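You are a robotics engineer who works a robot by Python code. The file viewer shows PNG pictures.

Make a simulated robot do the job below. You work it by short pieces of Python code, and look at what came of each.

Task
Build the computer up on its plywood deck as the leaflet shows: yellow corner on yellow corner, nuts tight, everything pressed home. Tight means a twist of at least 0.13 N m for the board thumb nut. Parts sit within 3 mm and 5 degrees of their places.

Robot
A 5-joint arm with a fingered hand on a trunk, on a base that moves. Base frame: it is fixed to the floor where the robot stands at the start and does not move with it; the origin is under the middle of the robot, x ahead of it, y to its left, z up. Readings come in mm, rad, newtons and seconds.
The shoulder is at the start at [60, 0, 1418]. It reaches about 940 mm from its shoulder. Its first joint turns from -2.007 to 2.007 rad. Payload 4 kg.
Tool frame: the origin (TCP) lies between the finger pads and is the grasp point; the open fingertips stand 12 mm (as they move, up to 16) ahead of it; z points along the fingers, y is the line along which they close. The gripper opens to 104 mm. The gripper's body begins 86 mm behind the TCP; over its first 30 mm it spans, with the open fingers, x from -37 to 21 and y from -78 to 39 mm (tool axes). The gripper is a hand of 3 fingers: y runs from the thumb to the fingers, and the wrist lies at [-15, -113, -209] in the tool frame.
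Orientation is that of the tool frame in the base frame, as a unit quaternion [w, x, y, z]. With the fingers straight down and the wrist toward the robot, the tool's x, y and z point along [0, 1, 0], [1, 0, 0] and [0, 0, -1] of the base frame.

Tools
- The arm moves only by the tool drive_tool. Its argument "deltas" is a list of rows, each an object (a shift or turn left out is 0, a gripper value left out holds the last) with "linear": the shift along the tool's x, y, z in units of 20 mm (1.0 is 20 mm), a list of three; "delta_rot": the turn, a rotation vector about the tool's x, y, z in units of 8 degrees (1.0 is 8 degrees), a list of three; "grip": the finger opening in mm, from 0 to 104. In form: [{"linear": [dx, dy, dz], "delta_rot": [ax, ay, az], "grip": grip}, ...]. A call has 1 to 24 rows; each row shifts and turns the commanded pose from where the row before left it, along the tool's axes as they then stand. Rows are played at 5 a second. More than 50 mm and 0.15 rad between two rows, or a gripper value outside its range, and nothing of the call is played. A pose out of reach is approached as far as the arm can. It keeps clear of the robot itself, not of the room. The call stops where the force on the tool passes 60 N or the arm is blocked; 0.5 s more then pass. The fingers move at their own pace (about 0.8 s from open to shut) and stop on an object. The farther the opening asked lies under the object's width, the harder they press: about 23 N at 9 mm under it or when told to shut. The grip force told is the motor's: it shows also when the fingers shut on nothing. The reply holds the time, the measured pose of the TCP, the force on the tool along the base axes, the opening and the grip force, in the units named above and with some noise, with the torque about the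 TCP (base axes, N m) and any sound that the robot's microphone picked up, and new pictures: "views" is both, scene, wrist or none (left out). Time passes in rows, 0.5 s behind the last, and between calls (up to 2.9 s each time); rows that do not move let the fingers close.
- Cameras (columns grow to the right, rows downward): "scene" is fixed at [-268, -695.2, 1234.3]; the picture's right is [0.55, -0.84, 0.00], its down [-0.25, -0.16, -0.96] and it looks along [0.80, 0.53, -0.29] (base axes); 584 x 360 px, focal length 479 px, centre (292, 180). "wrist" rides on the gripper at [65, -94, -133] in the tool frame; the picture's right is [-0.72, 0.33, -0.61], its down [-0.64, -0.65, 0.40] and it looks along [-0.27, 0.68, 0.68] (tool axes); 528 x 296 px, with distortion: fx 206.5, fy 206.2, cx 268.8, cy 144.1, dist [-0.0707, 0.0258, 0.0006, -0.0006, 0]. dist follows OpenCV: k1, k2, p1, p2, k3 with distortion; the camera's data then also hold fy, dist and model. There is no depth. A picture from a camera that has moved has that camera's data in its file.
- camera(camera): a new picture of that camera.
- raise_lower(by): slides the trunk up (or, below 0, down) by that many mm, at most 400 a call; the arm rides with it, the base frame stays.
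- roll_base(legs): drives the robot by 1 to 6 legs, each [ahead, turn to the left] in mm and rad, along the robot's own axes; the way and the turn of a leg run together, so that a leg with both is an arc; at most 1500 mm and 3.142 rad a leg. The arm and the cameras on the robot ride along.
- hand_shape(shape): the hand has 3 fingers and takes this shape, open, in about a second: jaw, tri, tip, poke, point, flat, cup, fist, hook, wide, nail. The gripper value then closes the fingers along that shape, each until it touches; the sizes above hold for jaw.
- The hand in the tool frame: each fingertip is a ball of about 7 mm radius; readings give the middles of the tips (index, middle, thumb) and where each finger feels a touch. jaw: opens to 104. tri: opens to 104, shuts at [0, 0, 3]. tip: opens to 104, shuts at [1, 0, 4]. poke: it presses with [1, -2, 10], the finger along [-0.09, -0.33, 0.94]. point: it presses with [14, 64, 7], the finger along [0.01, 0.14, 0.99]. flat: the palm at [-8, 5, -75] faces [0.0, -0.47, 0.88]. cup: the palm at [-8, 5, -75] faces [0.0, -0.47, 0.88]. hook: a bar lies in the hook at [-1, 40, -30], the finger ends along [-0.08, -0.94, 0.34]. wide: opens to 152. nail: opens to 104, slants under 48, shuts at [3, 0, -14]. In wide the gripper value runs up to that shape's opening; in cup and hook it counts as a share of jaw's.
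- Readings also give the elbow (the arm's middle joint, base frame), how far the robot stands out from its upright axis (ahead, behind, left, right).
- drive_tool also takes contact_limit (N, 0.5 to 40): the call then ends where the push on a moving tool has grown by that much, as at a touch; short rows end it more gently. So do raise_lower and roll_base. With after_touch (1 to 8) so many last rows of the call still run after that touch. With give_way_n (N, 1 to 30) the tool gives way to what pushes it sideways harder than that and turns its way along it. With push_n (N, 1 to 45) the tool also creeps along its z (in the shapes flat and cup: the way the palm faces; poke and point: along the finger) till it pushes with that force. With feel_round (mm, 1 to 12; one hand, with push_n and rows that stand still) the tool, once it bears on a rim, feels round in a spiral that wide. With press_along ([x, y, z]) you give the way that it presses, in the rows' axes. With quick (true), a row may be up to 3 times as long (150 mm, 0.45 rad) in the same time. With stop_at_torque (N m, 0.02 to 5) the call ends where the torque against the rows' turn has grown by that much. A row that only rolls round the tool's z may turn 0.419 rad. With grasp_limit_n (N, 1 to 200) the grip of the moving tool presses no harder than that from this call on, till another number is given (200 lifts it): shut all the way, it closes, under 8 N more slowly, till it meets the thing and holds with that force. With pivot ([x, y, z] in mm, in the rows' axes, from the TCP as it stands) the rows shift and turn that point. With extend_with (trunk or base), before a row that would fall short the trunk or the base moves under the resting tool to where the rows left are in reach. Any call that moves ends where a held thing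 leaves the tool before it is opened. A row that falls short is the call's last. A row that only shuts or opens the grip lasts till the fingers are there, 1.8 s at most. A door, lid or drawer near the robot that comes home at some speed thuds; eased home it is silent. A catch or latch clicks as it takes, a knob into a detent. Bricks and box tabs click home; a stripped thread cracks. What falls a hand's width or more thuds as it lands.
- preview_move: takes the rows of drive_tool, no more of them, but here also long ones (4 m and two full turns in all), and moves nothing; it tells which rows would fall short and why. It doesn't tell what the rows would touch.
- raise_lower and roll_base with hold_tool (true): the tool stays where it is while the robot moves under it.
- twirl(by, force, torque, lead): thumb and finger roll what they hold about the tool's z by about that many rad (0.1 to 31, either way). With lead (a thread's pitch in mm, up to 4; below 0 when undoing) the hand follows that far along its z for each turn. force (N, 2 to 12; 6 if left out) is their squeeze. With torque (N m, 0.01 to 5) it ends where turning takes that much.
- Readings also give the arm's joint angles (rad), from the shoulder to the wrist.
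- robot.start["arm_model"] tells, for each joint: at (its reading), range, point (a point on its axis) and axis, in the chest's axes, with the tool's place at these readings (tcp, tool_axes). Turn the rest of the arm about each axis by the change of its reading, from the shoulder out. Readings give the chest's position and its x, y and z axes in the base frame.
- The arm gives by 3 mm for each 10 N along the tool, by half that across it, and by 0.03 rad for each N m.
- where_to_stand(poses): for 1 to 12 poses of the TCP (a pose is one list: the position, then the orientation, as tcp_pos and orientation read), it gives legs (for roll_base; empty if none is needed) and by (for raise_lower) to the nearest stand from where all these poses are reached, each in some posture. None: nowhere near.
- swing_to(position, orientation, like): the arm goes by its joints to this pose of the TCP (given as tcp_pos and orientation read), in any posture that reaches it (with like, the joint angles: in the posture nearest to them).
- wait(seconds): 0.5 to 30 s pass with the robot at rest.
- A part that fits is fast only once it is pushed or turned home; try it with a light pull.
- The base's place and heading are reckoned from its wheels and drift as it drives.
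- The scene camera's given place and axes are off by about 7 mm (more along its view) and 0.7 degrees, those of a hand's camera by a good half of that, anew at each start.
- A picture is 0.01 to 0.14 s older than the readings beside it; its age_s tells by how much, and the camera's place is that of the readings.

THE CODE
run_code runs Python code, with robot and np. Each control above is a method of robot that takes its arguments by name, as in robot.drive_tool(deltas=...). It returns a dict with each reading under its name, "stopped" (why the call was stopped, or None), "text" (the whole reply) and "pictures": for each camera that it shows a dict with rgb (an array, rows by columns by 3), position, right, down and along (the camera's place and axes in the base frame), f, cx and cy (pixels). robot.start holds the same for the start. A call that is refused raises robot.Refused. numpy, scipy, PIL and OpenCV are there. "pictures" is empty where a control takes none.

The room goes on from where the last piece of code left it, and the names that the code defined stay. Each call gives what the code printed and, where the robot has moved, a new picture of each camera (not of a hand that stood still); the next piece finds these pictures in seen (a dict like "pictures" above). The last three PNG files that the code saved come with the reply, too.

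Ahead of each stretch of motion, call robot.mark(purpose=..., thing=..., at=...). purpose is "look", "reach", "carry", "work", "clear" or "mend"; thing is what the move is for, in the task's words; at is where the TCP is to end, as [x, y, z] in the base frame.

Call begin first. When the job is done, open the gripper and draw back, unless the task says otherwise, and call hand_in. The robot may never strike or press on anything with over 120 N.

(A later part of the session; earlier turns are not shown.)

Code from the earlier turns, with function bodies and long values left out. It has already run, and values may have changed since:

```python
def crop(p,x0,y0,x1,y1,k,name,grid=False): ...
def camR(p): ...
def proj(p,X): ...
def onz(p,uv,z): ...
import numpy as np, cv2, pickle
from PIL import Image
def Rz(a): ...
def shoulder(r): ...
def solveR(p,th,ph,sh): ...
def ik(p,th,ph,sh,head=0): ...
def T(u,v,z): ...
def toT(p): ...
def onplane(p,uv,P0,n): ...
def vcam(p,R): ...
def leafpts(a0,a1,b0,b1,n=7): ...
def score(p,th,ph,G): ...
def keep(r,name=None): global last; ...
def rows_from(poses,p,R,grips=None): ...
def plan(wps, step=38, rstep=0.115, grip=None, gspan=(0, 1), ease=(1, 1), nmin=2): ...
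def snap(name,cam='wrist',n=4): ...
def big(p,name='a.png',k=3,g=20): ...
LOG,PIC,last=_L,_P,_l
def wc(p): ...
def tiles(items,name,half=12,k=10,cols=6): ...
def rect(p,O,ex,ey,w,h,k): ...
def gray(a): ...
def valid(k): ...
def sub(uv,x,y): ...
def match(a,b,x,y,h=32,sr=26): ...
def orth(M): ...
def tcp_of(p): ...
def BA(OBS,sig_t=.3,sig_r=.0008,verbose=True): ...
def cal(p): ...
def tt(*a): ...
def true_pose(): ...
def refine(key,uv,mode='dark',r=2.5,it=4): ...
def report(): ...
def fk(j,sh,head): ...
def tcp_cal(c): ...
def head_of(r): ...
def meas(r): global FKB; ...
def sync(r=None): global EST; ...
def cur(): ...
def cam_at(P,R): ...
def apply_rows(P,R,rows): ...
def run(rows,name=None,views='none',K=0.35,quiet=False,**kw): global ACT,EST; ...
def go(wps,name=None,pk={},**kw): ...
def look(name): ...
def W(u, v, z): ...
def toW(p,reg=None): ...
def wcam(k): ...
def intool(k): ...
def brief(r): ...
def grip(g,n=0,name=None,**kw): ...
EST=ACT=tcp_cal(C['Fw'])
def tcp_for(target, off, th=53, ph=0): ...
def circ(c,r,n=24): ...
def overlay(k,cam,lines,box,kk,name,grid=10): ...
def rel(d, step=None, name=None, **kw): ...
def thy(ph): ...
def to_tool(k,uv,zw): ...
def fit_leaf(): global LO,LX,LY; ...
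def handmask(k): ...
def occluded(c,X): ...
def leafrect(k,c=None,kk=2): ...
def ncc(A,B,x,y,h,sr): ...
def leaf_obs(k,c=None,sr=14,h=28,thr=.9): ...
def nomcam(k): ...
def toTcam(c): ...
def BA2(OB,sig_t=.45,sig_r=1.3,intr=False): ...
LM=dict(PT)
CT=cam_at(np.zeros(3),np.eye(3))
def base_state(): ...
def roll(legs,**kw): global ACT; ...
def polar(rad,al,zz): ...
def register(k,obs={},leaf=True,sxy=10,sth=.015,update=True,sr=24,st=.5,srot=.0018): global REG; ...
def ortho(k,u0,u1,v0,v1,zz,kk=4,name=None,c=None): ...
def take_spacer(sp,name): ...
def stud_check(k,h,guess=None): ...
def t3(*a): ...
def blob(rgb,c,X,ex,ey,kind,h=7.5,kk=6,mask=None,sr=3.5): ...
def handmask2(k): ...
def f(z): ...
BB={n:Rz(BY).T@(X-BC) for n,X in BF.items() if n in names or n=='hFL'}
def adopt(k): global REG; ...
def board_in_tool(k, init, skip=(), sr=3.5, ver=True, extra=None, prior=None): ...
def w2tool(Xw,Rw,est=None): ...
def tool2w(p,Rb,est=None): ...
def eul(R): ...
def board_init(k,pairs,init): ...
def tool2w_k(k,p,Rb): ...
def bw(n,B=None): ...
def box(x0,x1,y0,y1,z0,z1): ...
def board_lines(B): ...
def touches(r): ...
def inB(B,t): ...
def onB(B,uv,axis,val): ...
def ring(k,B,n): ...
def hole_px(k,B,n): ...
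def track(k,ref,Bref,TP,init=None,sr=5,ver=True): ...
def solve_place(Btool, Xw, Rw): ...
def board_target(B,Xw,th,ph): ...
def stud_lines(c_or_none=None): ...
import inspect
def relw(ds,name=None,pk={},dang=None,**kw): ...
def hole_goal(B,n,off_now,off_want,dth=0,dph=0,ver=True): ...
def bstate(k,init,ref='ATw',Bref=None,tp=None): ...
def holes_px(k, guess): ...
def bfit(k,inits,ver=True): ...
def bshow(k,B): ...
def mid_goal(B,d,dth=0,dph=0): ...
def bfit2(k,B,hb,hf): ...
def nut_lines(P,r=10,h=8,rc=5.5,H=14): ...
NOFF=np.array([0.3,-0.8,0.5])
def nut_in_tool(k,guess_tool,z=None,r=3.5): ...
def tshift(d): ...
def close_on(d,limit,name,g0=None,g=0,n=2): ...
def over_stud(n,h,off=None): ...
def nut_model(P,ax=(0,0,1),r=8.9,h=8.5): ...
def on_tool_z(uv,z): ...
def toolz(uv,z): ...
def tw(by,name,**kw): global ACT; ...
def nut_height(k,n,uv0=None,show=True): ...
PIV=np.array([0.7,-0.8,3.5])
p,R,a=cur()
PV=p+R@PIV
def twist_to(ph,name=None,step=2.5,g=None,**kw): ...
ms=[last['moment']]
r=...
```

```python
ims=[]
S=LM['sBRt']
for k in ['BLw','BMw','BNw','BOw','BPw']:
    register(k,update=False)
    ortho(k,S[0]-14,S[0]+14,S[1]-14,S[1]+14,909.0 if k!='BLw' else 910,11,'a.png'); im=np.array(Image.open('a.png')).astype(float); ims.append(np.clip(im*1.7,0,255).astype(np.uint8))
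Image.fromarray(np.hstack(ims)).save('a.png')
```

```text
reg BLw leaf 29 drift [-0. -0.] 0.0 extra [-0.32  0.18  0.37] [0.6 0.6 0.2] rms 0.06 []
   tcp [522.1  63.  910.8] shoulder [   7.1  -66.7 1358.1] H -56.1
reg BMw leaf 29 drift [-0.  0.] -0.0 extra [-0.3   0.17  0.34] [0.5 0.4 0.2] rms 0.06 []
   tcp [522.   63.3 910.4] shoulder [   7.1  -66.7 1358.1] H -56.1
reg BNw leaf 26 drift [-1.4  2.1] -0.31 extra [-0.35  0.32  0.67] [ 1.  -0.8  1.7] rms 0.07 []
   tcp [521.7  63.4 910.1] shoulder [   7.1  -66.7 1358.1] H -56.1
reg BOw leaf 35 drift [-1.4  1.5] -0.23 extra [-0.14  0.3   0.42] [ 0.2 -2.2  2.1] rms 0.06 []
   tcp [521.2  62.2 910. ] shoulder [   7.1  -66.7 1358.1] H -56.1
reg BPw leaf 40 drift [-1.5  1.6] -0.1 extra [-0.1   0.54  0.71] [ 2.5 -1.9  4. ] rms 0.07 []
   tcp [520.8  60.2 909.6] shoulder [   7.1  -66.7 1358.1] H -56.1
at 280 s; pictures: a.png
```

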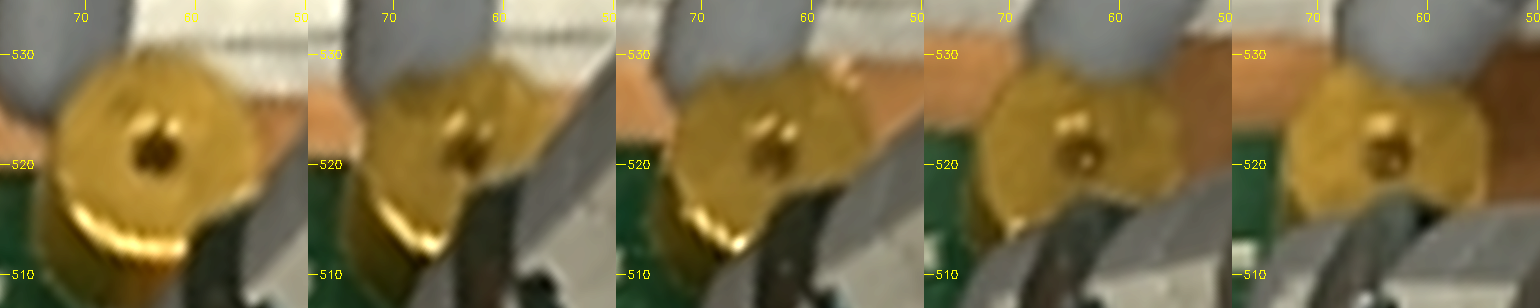

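```python
sync()
grip(26,0)
twist_to(0,'BQ',step=6)
z,tl=nut_height('BQw','BR',(262.6,185.3))
```

```text
t 281.7 az,th,ph [10.1 44.4 43. ] F [-0.4  0.1 -0.9] M [ 0.004 -0.009  0.01 ] gap 25.8 gf 0.1 
   | mean force: [-0.82, -0.04, -0.84]
   | stops so far: 1
   rows 1 est [519.3  60.4 909.9] meas-cmd [ 0.7 -0.4  1.1] [ 0.14 -0.22 -0.07] tips [[-0.4, 19.6, 3.7], [-8.7, -4.4, -47.5], [-0.2, -21.2, 3.3]]
t 284.2 az,th,ph [12.5 52.7  0.2] F [ 0.4 -0.2  0.2] M [ 0.012 -0.028  0.01 ] gap 25.8 gf 0.0 
   | stops so far: 1
   rows 10 est [521.2  63.  910.3] meas-cmd [ 1.2  0.5 -0.2] [ 0.27 -0.27 -0.2 ] tips [[-0.4, 19.6, 3.7], [-8.7, -4.4, -47.5], [-0.2, -21.2, 3.3]]
reg BQw leaf 29 drift [-1.6 -1.9] 0.17 extra [ 0.12 -0.08 -0.13] [-1.8  0.1 -1.9] rms 0.07 []
   tcp [523.1  63.3 910.3] shoulder [   7.1  -66.6 1358.1] H -56.1
nut top z 909.28 res px [-0.07 -0.17] in tool [ 0.6 -2.2  1.2]
at 284 s; pictures: scene, wrist, a.png
```

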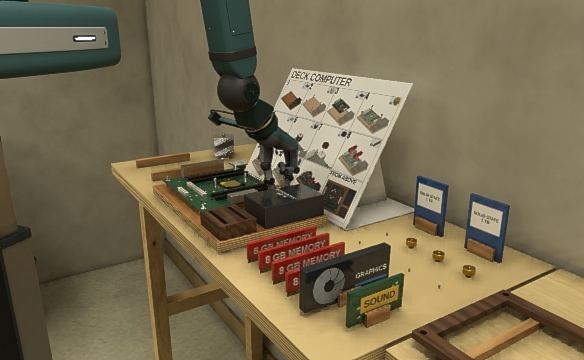

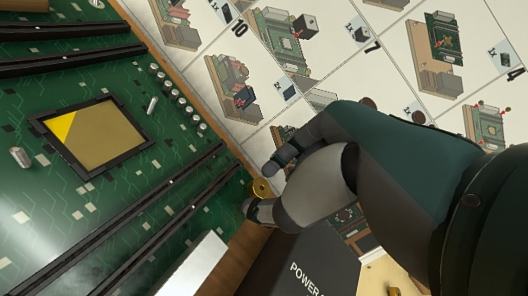

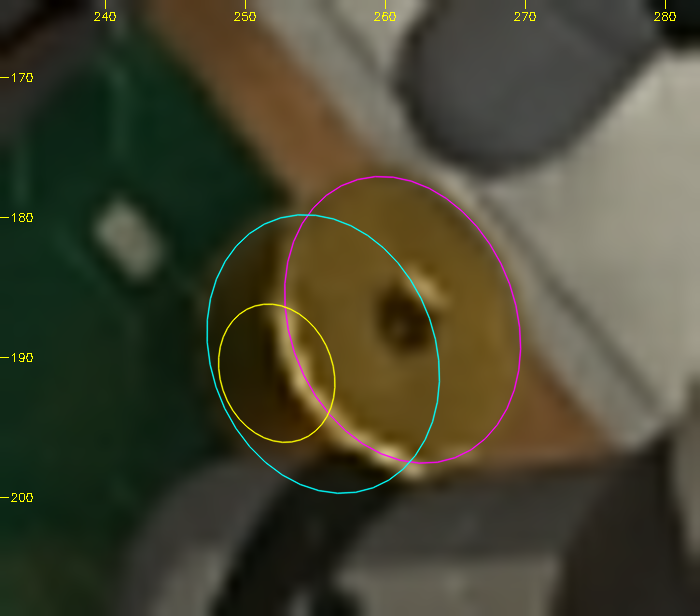

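```python
def avg_look(k,n=10):
    ims=[PIC[k]['rgb'].astype(float)]+[robot.camera(camera='wrist')['pictures']['wrist']['rgb'].astype(float) for i in range(n)]
    PIC[k]['rgb']=np.mean(ims,0).round().astype(np.uint8); PIC[k]['f32']=np.mean(ims,0)
avg_look('BQw')
go([tshift((-0.1,-1.3,0.8))],pk=dict(nmin=1))
r=tw(3,'BR_',lead=0.7,torque=0.15,force=12)
print(r['text'][-300:])
avg_look('BR_w')
nut_height('BR_w','BR',(262.6,185.3))
```

```text
t 284.6 az,th,ph [12.5 52.7  0.2] F [ 0.  -0.5  0.4] M [-0.022  0.001 -0.01 ] gap 25.8 gf 0.1 
   | stops so far: 1
   rows 1 est [520.1  62.9 909.5] meas-cmd [0.4 0.6 0.1] [ 0.19 -0.2  -0.17] tips [[-0.4, 19.6, 3.7], [-8.7, -4.4, -47.5], [-0.2, -21.2, 3.3]]
t 297.7 az,th,ph [12.4 52.8  0.1] F [ 0.9 -0.7  0.3] M [-0.028 -0.012 -0.04 ] gap 14.0 gf 11.4 STOP
   | mean force: [0.21, -1.48, 0.13]
   | touch: [[2.3, 9.4, 4.4], -, [0.6, -10.3, 3.4]]
   | stops so far: 1
   | fingers rolled: 1.082
   | strokes: 2
   | stopped: the wrist has no room to roll
fingers rolled 1.082
tcp [520.7  62.7 909.8] [[0.4, 13.5, 4.0], [-8.4, -1.8, -58.4], [0.4, -14.9, 2.8]]
obot x, y, heading: [-25.9, -2.5, -1.379]
stands out: [286.0, 286.0, 540.0, 326.0]
chest position: [-26.6, -4.2, 1358.0]
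chest axes: [[0.1822, -0.9833, -0.0002], [0.9833, 0.1822, -0.0003], [0.0003, -0.0001, 1.0]]
stops so far: 1
fingers rolled: 1.082
strokes: 2
stopped: the wrist has no room to roll
reg BR_w leaf 28 drift [-1.8  0.5] -0.01 extra [-0.25  0.15  0.29] [ 0.3  1.1 -0.2] rms 0.06 []
   tcp [522.5  62.3 909.8] shoulder [   7.3  -66.8 1358.1] H -56.1
nut top z 908.82 res px [-0.32 -0.71] in tool [ 1.7 -1.   0.5]
at 298 s; pictures: scene, wrist, a.png
```

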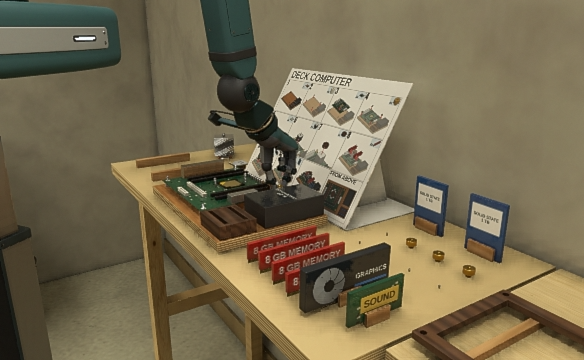

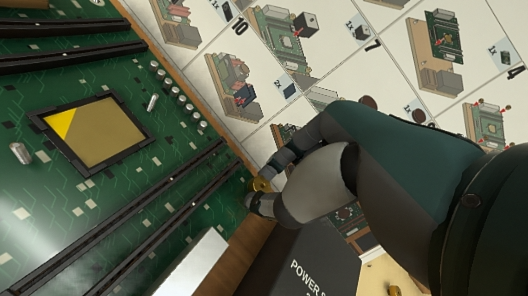

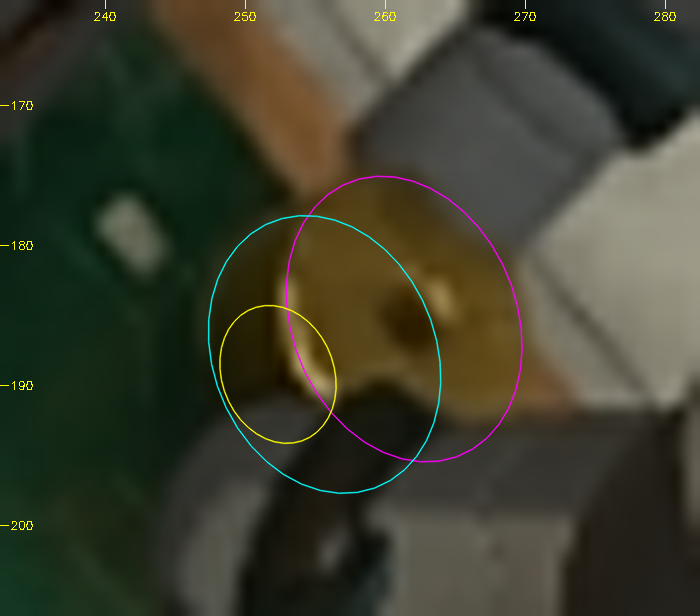

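```python
p,R,a=cur(); PIV=np.array([0.8,-0.8,3.0]); PV=p+R@PIV
twist_to(30,'BS',g=0,grasp_limit_n=200,stop_at_torque=0.16,step=2.5)
print(last['moment'],last['stopped'])
crop(PIC['BSw'],232,158,292,218,14,'a.png',10)
```

```text
t 301.3 az,th,ph [10.8 49.  29.9] F [-2.2  1.   0.1] M [0.   0.   0.07] gap 11.7 gf 23.7 
   | touch: [[0.7, 7.6, 3.1], -, [-2.3, -10.0, 2.9]]
   | stops so far: 1
   rows 16 est [520.2  62.  909.5] meas-cmd [0.1 1.6 0.3] [-0.08 -0.12  0.14] tips [[0.8, 11.2, 4.3], [-8.0, -2.7, -60.0], [-2.5, -14.5, 2.4]]
[0.0, 0.0, 0.07] None
at 301 s; pictures: scene, wrist, a.png
```

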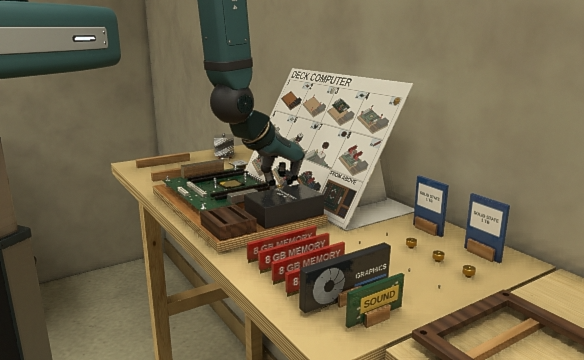

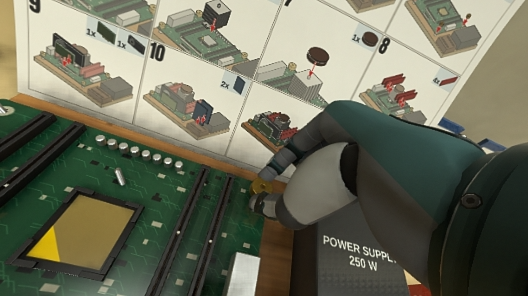

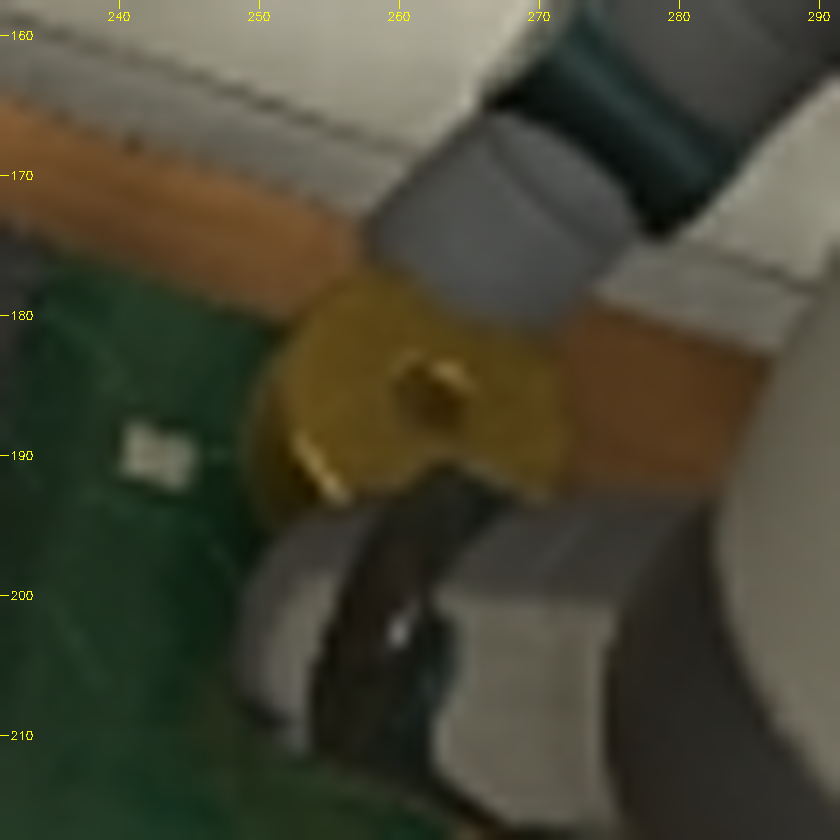

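```python
def msample(n=4):
    ms=[last['moment']]; fs=[]
    for i in range(n): r=keep(robot.wait(seconds=0.5)); ms.append(r['moment']); fs.append(r['mean force']); print(r['moment'],r['mean force'],r['fingertips'][0],r['fingertips'][2],r['grip_force'])
    return np.mean(ms,0)
print(msample(4))
```

```text
[0.02, 0.04, 0.08] [-0.92, 2.07, 0.22] [0.8, 11.2, 4.3] [-2.5, -14.5, 2.4] 23.1
[0.01, 0.04, 0.1] [-1.36, 1.14, 0.18] [0.8, 11.2, 4.3] [-2.5, -14.5, 2.4] 22.7
[-0.02, 0.0, 0.14] [-2.38, 0.36, -0.22] [0.4, 12.3, 4.2] [-2.3, -14.1, 2.1] 23.3
[-0.02, 0.01, 0.15] [-3.0, -0.25, 0.24] [0.4, 12.3, 4.2] [-2.3, -14.1, 2.1] 22.9
[-0.002  0.018  0.108]
at 303 s; pictures: scene, wrist
```

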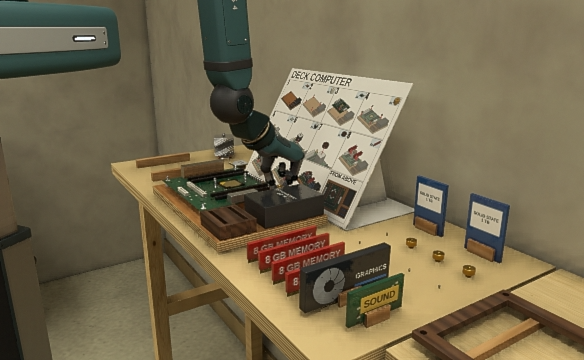

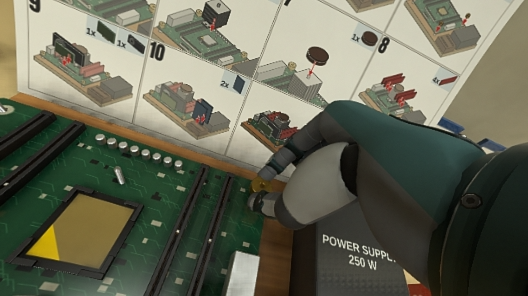

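```python
print(msample(4))
```

```text
[-0.03, 0.04, 0.16] [-2.89, -0.56, 0.35] [0.4, 12.3, 4.2] [-0.6, -14.2, 2.0] 22.7
[-0.05, -0.02, 0.14] [-3.23, -1.26, -0.28] [0.4, 12.3, 4.2] [-0.4, -14.8, 3.0] 23.4
[-0.01, -0.04, 0.16] [-3.29, -1.27, 0.4] [0.4, 12.3, 4.2] [1.5, -13.8, 3.2] 22.8
[-0.02, 0.0, 0.14] [-3.37, -1.03, 0.34] [0.4, 12.3, 4.2] [1.5, -13.8, 3.2] 23.0
[-0.026 -0.002  0.15 ]
at 305 s; pictures: scene, wrist
```

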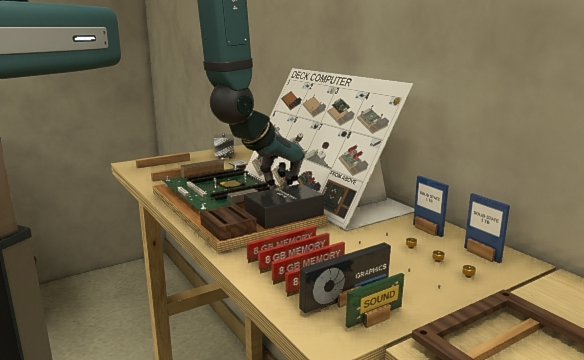

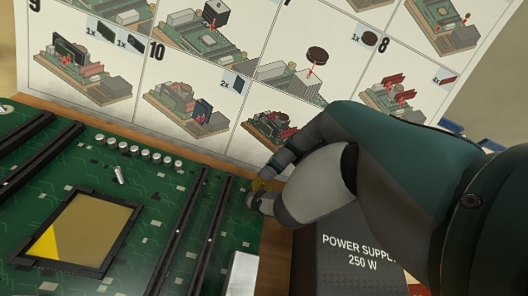

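```python
sync(); twist_to(43,'BT',stop_at_torque=0.07,step=2.0)
print(msample(5))
```

```text
t 307.5 az,th,ph [10.2 44.2 42.9] F [-2.   0.1 -0.1] M [-0.016 -0.039  0.18 ] gap 11.3 gf 22.2 
   | touch: [[0.8, 7.5, 4.0], -, [2.3, -10.3, 2.8]]
   | stops so far: 1
   rows 9 est [519.5  61.1 909.1] meas-cmd [-0.3  0.3  0. ] [-0.06  0.01  0.02] tips [[0.4, 12.3, 4.2], [-8.0, -2.7, -60.0], [2.3, -14.1, 3.3]]
[-0.05, -0.04, 0.15] [-2.33, 0.81, -0.03] [0.4, 12.3, 4.2] [1.3, -14.4, 2.9] 22.9
[-0.04, -0.01, 0.15] [-2.05, 0.36, -0.03] [0.4, 12.3, 4.2] [1.3, -14.4, 2.9] 23.4
[-0.04, -0.01, 0.18] [-2.2, 0.69, 0.33] [0.4, 12.3, 4.2] [1.3, -14.4, 2.9] 23.1
[-0.04, -0.06, 0.17] [-1.99, 0.29, 0.66] [0.4, 12.3, 4.2] [1.3, -14.4, 2.9] 22.9
[-0.05, -0.02, 0.15] [-1.77, 1.27, 0.06] [0.4, 12.3, 4.2] [1.3, -14.4, 2.9] 23.3
[-0.042 -0.028  0.163]
at 310 s; pictures: scene, wrist
```

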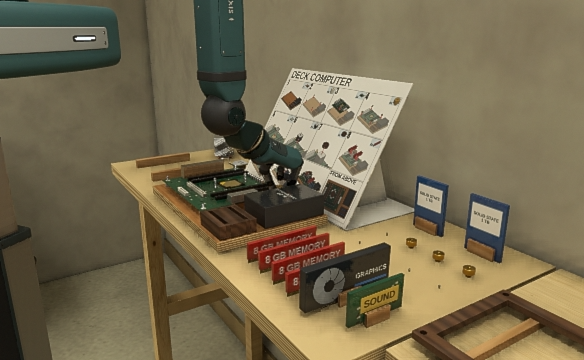

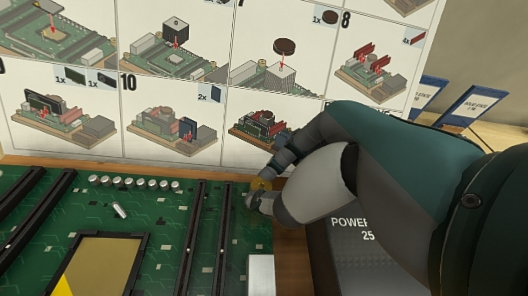

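```python
sync()
robot.mark(purpose='clear',thing='thumb nut',at=list(W(521,50,950)))
grip(32,0)
def reach_nut(n,name,via):
    tg=tcp_for(W(*LM[n]),NOFF); robot.mark(purpose='reach',thing='thumb nut',at=list(tg))
    go(via+[(tg+[0,0,34],53,0),(tg+[0,0,14],53,0),(tg,53,0)],name,pk=dict(grip=33,gspan=(0,.3)))
    k=name+'w'; obs={}
    try: register(k,update=False)
    except Exception as e: print('reg',e)
    uv=refine(k,proj(CT,NOFF),'dark',4.5); uv=refine(k,uv,'dark',3); P=toolz(uv,EST[0][2]-873.5); print('nut in tool',P,uv)
    overlay(k,CT,nut_model(P),(225,150,305,230),10,'a.png'); return P
p,R,a=cur()
P=reach_nut('n2','BU',[(p+[0,0,22],47,34),(W(526,20,962),52,12),(W(555,-90,962),53,0),(W(600,-200,935),53,0)])
crop(PIC['BKs'],235,125,315,205,12,'b.png',10)
```

```text
t 311.5 az,th,ph [10.1 44.1 43. ] F [ 0.1 -0.9  0.2] M [ 0.021 -0.024  0.01 ] gap 32.3 gf 0.1 
   | mean force: [-0.56, 0.27, -0.56]
   | stops so far: 1
   rows 1 est [519.8  61.1 909.4] meas-cmd [ 0.9 -0.9  0.8] [ 0.1   0.06 -0.21] tips [[0.1, 23.2, 4.3], [-9.4, -3.6, -49.1], [-0.2, -24.7, 2.8]]
t 314.9 az,th,ph [-16.   53.3   0. ] F [-0.6 -0.2  0.4] M [-0.015 -0.017  0.01 ] gap 32.3 gf 0.1 
   | touch: [[2.5, 25.3, 11.8], -, -]
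   | stops so far: 1
   rows 15 est [ 614.6 -224.   873.2] meas-cmd [ 0.7 -1.  -2.1] [ 0.08  0.23 -0.09] tips [[0.1, 23.2, 4.3], [-9.4, -3.6, -49.1], [-0.2, -24.7, 2.8]]
reg cannot access local variable 'e' where it is not associated with a value
nut in tool [-0.24  -3.369 -0.264] [262.747 188.433]
at 315 s; pictures: scene, wrist, a.png, b.png
```

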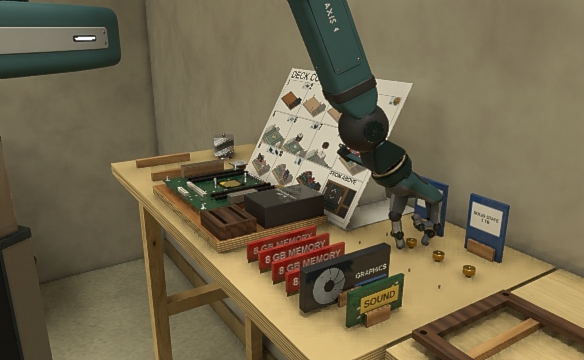

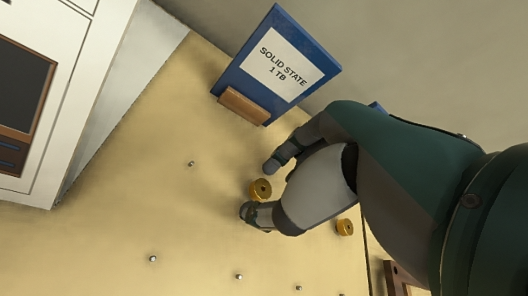

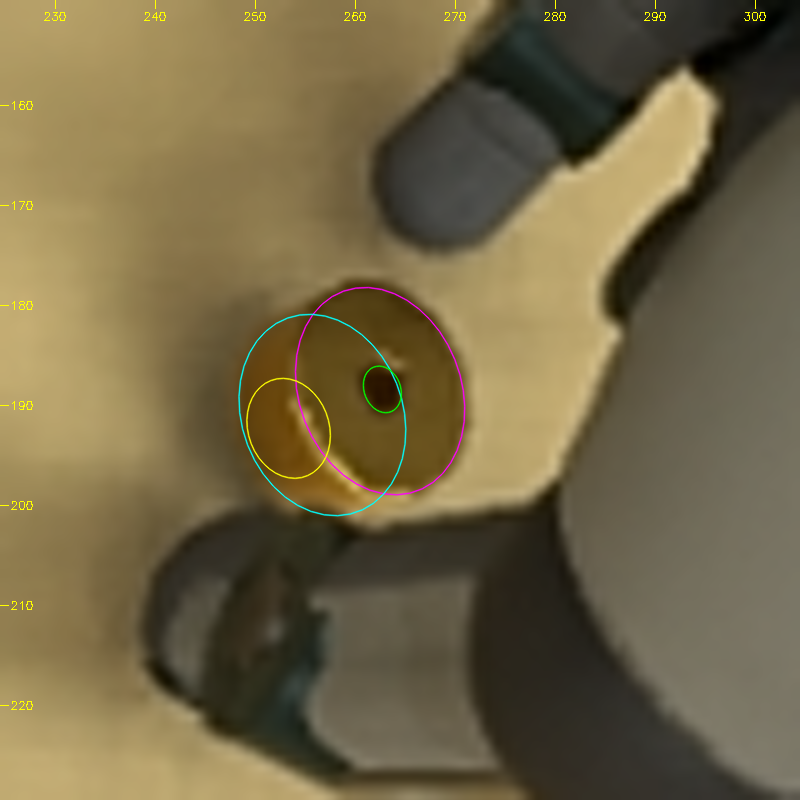

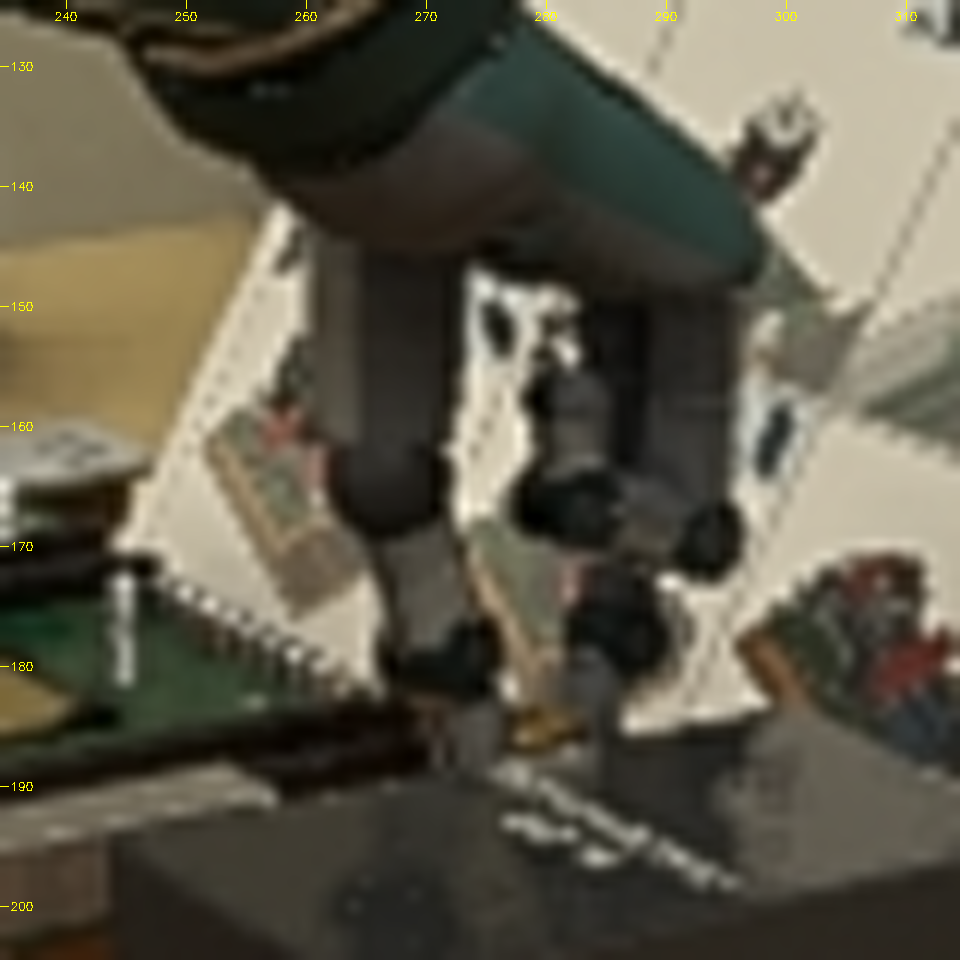

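```python
print(list(LM.keys()))
def pk_(k,uv): return refine(k,uv,'dark',2.2)
crop(PIC['BUw'],140,150,320,296,7,'a.png',10)
crop(PIC['BHw'],140,150,320,296,7,'b.png',10)
```

```text
['hFR', 'hFL', 'hBR', 'sFLt', 'sBLt', 'sp1', 'sp2', 'n1', 'n2', 'tFL', 'hsp', 'ssd1a', 'ssd1b', 'ssd1c', 'ssd1d', 'fh', 'deckFL', 'n3', 'n4', 'gfxa', 'snda', 's2b', 's2c', 's2d', 'sp2b', 'L95_40', 'L145_40', 'L195_40', 'L245_40', 'L295_40', 'L345_40', 'L395_40', 'L445_40', 'L495_40', 'L645_40', 'L45_88', 'L145_88', 'L195_88', 'L245_88', 'L345_88', 'L395_88', 'L445_88', 'L545_88', 'L595_88', 'L645_88', 'L695_88', 'L795_88', 'L95_136', 'L145_136', 'L195_136', 'L245_136', 'L295_136', 'L345_136', 'L395_136', 'L445_136', 'L495_136', 'L545_136', 'L595_136', 'L645_136', 'L695_136', 'L745_136', 'L795_136', 'L45_184', 'L145_184', 'L195_184', 'L245_184', 'L395_184', 'L445_184', 'L595_184', 'L645_184', 'L745_184', 'L795_184', 'L45_232', 'L145_232', 'L195_232', 'L245_232', 'L395_232', 'L445_232', 'L595_232', 'L645_232', 'L795_232', 'L45_280', 'L195_280', 'L245_280', 'L395_280', 'L445_280', 'L595_280', 'L645_280', 'L695_280', 'L745_280', 'L795_280', 'L95_328', 'L145_328', 'L195_328', 'L295_328', 'L345_328', 'L545_328', 'L645_328', 'L695_328', 'L745_328', 'L795_328', 'L45_376', 'L195_376', 'L245_376', 'L295_376', 'L345_376', 'L395_376', 'L545_376', 'L595_376', 'L645_376', 'L745_376', 'L95_424', 'L145_424', 'L195_424', 'L245_424', 'L345_424', 'L395_424', 'L595_424', 'L695_424', 'L745_424', 'L795_424', 'L95_472', 'L145_472', 'L245_472', 'L295_472', 'L345_472', 'L395_472', 'L445_472', 'L495_472', 'L545_472', 'L595_472', 'L645_472', 'L695_472', 'L745_472', 'L795_472', 'L95_520', 'L145_520', 'L195_520', 'L245_520', 'L345_520', 'L395_520', 'L445_520', 'L795_520', 'sFRt', 'sBRt', 'sp3', 'sp4', 'hBL', 'cFL', 'cBL',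 'cFR', 'cBR', 'bFL', 'bBL', 'bFR', 'bBR']
at 315 s; pictures: a.png, b.png
```

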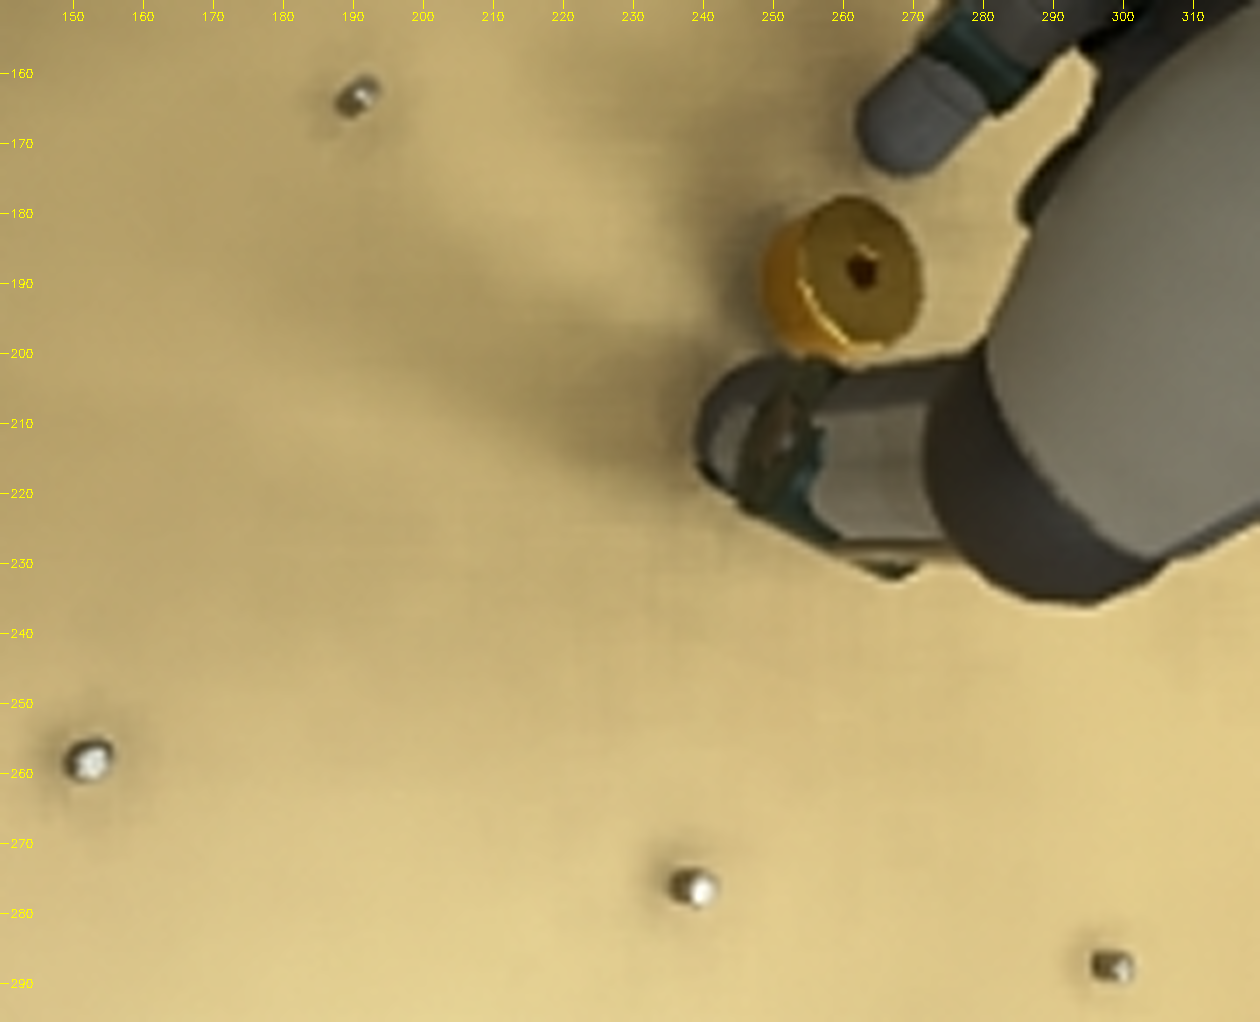

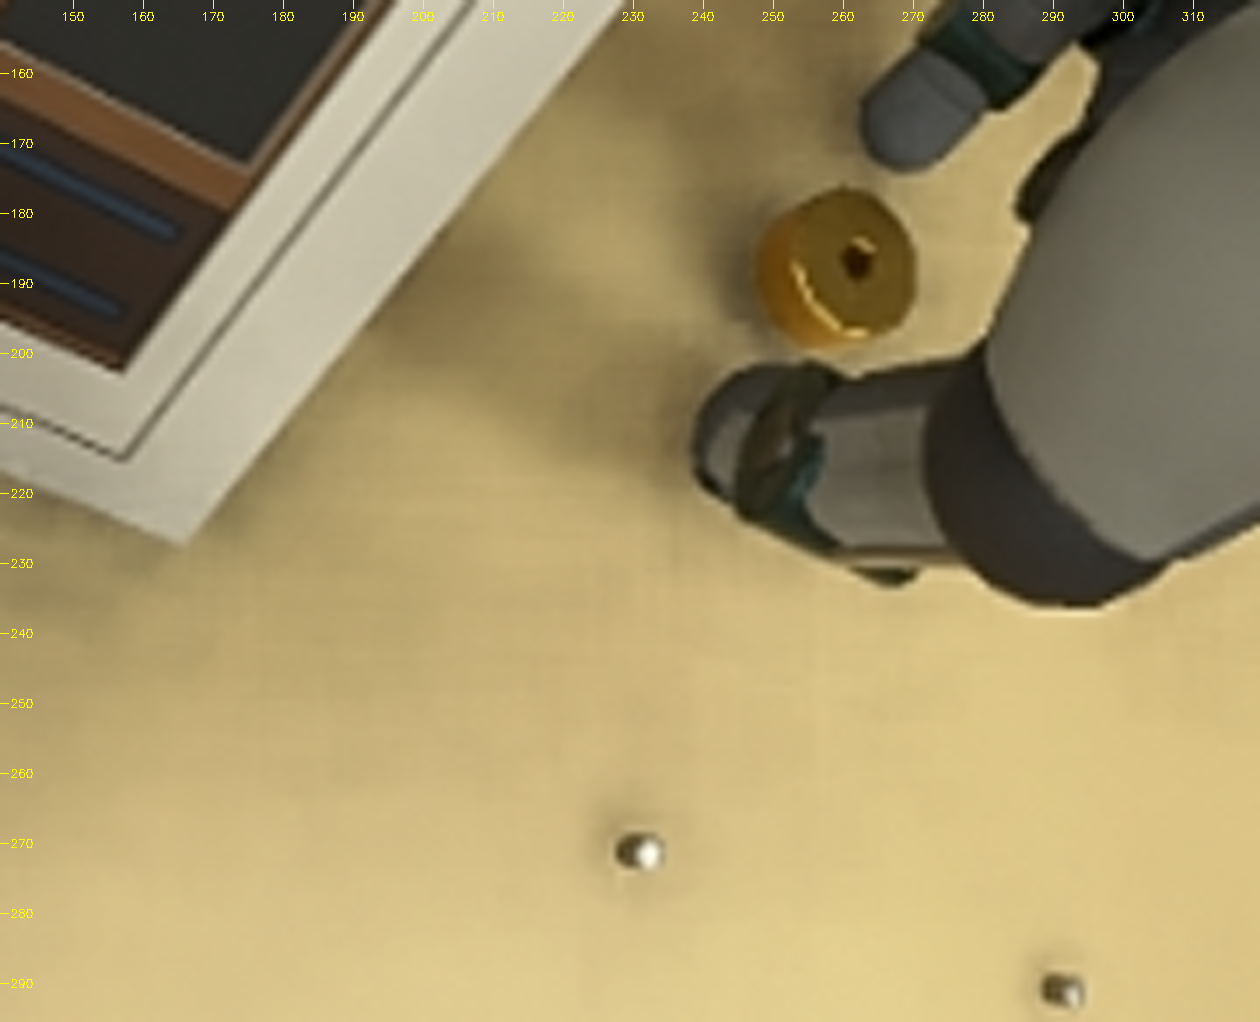

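```python
PG={}
for n,uv in [('g1',(230.9,271.2)),('g2',(291.3,291.0))]: PG[n]=onz(wcam('BHw'),uv,861.3)
print(PG, LM['sp1'],LM['sp2'],LM['sp3'],LM['sp4'])
d=PG['g2']-PG['g1']; d=np.array([-0.55,-60,0]); PG['g3']=PG['g2']+d; PG['g4']=PG['g3']+d
for i in (1,2,3,4): PG['p%d'%i]=np.r_[LM['n%d'%i][:2],861.3]
LM.update(PG)
obs={'g1':(152.3,258.2),'g2':(238.6,276.4),'g3':(298.4,287.7),'p1':(190.6,163.3),'n2':(262.7,188.3),'n4':tuple(refine('BUw',(346,226),'dark',2.5))}
register('BUw',obs=obs,leaf=False,update=False,st=1.5)
c=wcam('BUw'); M=camR(CT).T@camR(c); tl=CT['position']+M@(LM['n2']-c['position']); print(tl, 'table in tool',CT['position']+M@(np.r_[LM['n2'][:2],859.3]-c['position']))
```

```text
{'g1': array([ 549.021, -162.571,  861.3  ]), 'g2': array([ 548.42, -222.57,  861.3 ])} [ 509.836 -116.744  869.702] [ 529.514 -344.238  870.565] [581.6 428.2 871. ] [714.  522.1 871. ]
reg BUw leaf 0 drift [-2.6  1.2] -0.04 extra [-0.79  0.45  1.04] [0.1 0.2 0. ] rms 0.14 [[-0.1, -0.1], [-0.1, 0.0], [0.1, 0.1], [0.1, 0.3], [0.1, -0.1], [-0.1, -0.2]]
   tcp [ 617.4 -224.7  873.2] shoulder [   7.1  -66.8 1358.1] H -56.1
[ 0.5   -4.13  -1.643] table in tool [ 0.497 -4.115 12.542]
at 315 s; pictures: none, as the robot has not moved
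```

```python
close_on(tl-NOFF,8,'BV',g0=28)
uv=refine('BVw',(263,186),'dark',3); print(uv,toolz(uv,0.5),touches(last))
def stud_tool(k,n):
    c=wcam(k); M=camR(CT).T@camR(c); return CT['position']+M@(LM['s'+n+'t']-c['position'])
def carry_nut(n,name,via,ph=0):
    robot.mark(purpose='carry',thing='thumb nut',at=list(over_stud(n,-6)))
    p,R,a=cur(); tg=over_stud(n,6,np.array([1.2,-1.2,0.5]))
    rows,_=plan([(p+[0,0,14],53,0)],step=6)
    run(rows,quiet=True)
    go(via+[(tg+[0,0,16],53,0),(tg,53,0)],name)
    k=name+'w'; register(k,update=False)
    uv=refine(k,(262,185.5),'dark',2.5); P=toolz(uv,0.6); st=stud_tool(k,n); print('nut',P.round(1),'stud',st.round(1))
    overlay(k,CT,nut_model(P),(232,158,292,218),12,'a.png'); overlay(k,wcam(k),stud_lines(),(232,158,292,218),12,'b.png')
    Image.fromarray(np.hstack([np.array(Image.open('a.png')),np.array(Image.open('b.png'))])).save('a.png'); import os; os.remove('b.png')
    return P,st
if touches(last)[0] is not None and touches(last)[2] is not None:
    P,st=carry_nut('FL','BW',[(W(600,-212,930),53,0),(W(555,-120,962),53,0),(W(440,110,968),53,0),(W(365,255,958),53,0)])
```

```text
t 317.1 az,th,ph [-16.   53.3   0. ] F [-0.2  0.   1.3] M [-0.009 -0.004 -0.02 ] gap 20.9 gf 7.6 
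   | mean force: [-0.05, 0.22, 0.32]
   | touch: [[1.1, 9.2, 3.4], -, [-0.3, -8.0, 2.6]]
   | stops so far: 1
   rows 4 est [ 611.7 -223.1  875.1] meas-cmd [ 0.9 -0.6 -0.8] [ 0.09  0.12 -0.17] tips [[0.5, 13.8, 4.1], [-9.1, -4.4, -55.7], [0.0, -14.2, 1.2]]
[263.612 185.247] [-0.113  0.241  0.5  ] [[1.1, 9.2, 3.4], None, [-0.3, -8.0, 2.6]]
t 322.3 az,th,ph [42.6 53.1  0.1] F [-0.4  0.3  0.3] M [ 0.016 -0.037  0.04 ] gap 20.9 gf 8.0 
   | touch: [[0.5, 9.5, 2.9], -, [-0.3, -7.4, 2.1]]
   | stops so far: 1
   rows 18 est [354.3 273.3 924.3] meas-cmd [-1.1 -0.1  1.8] [ 0.09  0.06 -0.07] tips [[0.5, 13.8, 4.1], [-7.7, -3.5, -58.0], [0.0, -14.2, 1.2]]
reg BWw leaf 1 drift [3.  1.5] 0.03 extra [ 0.08 -0.05 -0.1 ] [-0.3 -0.8  0.2] rms 0.03 []
   tcp [351.5 271.6 924.3] shoulder [   7.   -66.7 1358.1] H -56.1
nut [0.3 0.5 0.6] stud [ 0.4  2.3 21.4]
at 322 s; pictures: scene, wrist, a.png
```

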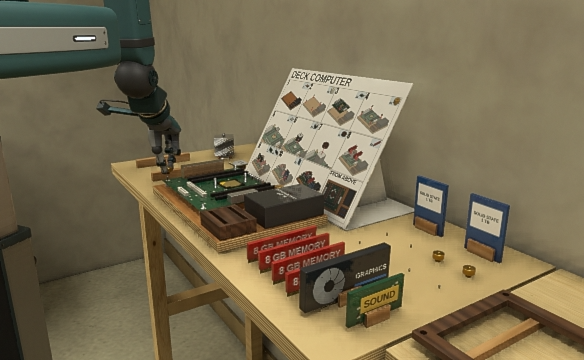

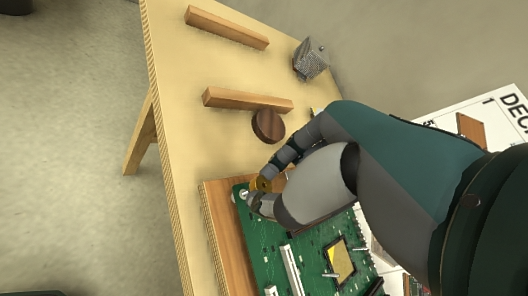

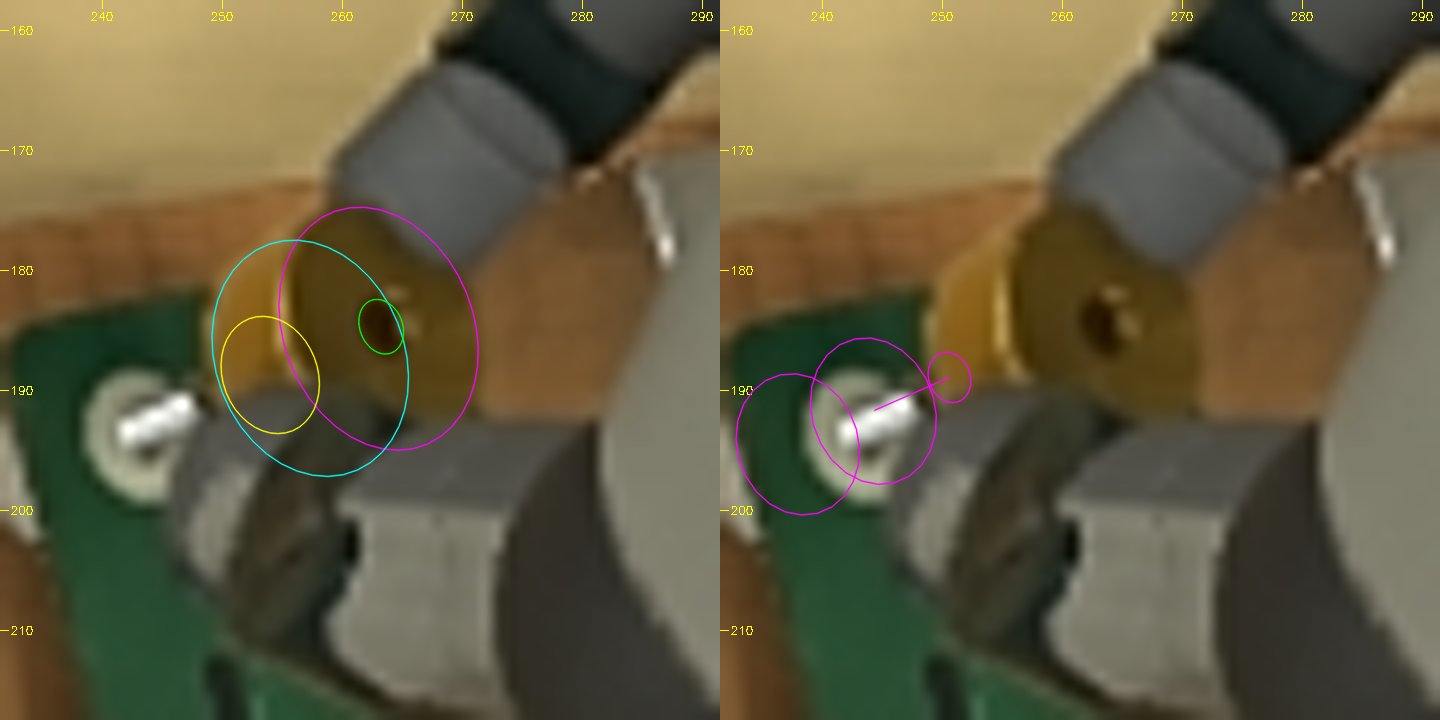

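```python
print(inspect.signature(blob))
RB0=Rz(np.deg2rad(-0.55)); XB0=np.array([437,168.6,894.5])
def w2tool_k(k,X,Rw):
    c=wcam(k); M=camR(CT).T@camR(c); return CT['position']+M@(X-c['position']),M@Rw
for k in ['BJw','BKw','BLw','BQw','BOw','BPw']:
    B=board_in_tool(k,w2tool_k(k,XB0,RB0),ver=False); B=board_in_tool(k,B); X,Rw=tool2w_k(k,*B); print(X.round(2),eul(Rw))
k='BJw'; print([(n,blob(PIC[k]['rgb'],wcam(k),XB0+RB0@BB[n],RB0[:,0],RB0[:,1],n[0])) for n in ['l7','l8','d1']])
```

```text
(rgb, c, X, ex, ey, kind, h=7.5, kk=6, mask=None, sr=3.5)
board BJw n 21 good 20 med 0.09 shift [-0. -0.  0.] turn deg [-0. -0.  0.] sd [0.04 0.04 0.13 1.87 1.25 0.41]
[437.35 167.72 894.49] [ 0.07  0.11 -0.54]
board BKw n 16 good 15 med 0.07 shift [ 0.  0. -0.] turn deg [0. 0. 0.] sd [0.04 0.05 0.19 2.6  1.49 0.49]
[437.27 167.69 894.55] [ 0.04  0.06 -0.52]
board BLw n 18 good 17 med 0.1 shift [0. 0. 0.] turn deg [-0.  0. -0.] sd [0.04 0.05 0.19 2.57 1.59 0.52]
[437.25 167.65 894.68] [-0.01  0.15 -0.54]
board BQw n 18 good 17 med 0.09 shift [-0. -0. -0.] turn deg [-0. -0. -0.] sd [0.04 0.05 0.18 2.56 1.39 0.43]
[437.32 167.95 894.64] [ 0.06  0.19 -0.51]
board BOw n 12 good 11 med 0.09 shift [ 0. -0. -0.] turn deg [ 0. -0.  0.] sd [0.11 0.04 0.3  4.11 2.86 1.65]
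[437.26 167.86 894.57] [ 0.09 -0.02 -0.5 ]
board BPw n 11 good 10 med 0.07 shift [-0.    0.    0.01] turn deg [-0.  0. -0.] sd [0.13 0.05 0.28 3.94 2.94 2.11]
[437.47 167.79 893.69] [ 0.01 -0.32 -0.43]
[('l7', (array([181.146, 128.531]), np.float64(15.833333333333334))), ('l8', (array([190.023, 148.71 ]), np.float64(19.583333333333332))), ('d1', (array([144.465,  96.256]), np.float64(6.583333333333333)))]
at 322 s; pictures: none, as the robot has not moved
```

```python
XB=np.array([437.3,167.75,894.6]); RB=Rz(np.deg2rad(-0.52))
def BW_(x,y,z=0): return XB+RB@np.array([x,y,z],float)
def regB(k,update=False,leaf=False,extra={},sr=5,ver=True,skip=()):
    # register a wrist picture on the seated board's markings
    for it,s in enumerate((sr,3,2)):
        c=wcam(k); obs={}
        for n,b in BB.items():
            if n[0]=='h' or n in skip: continue
            X=XB+RB@b; d=X-c['position']
            if d@c['along']/np.linalg.norm(d)<.5: continue
            uv=proj(c,X)
            if not(8<uv[0]<520 and 8<uv[1]<288): continue
            try: o=blob(PIC[k]['rgb'],c,X,RB[:,0],RB[:,1],n[0],sr=s)
            except Exception: o=None
            if o: obs[n]=(X,o[0],onz(c,o[0],X[2])-X)
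        if len(obs)<3: print('regB few',len(obs)); break
        D_=np.array([o[2][:2] for o in obs.values()]); tol=(2.0,1.2,.7)[it]
        cnt=[(np.linalg.norm(D_-d_,axis=1)<tol).sum() for d_ in D_]; m=D_[np.argmax(cnt)]
        good={tuple(o[0]):tuple(o[1]) for n,o in obs.items() if np.linalg.norm(o[2][:2]-m)<tol}
        good.update(extra)
        import io,contextlib; buf=io.StringIO()
        with contextlib.redirect_stdout(buf): register(k,obs=good,leaf=leaf,update=(update and it==2),st=1.0)
    if ver: print('regB',len(good),'of',len(obs),buf.getvalue().split('[[')[0].strip(),buf.getvalue().split('\n')[1])
regB('BWw')
print('stud',stud_tool('BWw','FL').round(2))
S=LM['sFLt']; overlay('BWw',wcam('BWw'),[np.array([np.r_[S[:2],894.6],S]),(circ(S,2),1),(circ(np.r_[S[:2],894.6],2),1),(circ(BW_(-85,104),5.3),2)],(232,178,262,208),30,'a.png')
```

```text
regB 13 of 13 reg BWw leaf 0 drift [ 0. -0.] 0.0 extra [ 0.35 -0.22 -0.4 ] [-0.2 -1.1  0.4] rms 0.16    tcp [354.8 272.3 924.3] shoulder [   7.   -66.7 1358.1] H -56.1
stud [ 2.18 -0.65 21.83]
at 322 s; pictures: a.png
```

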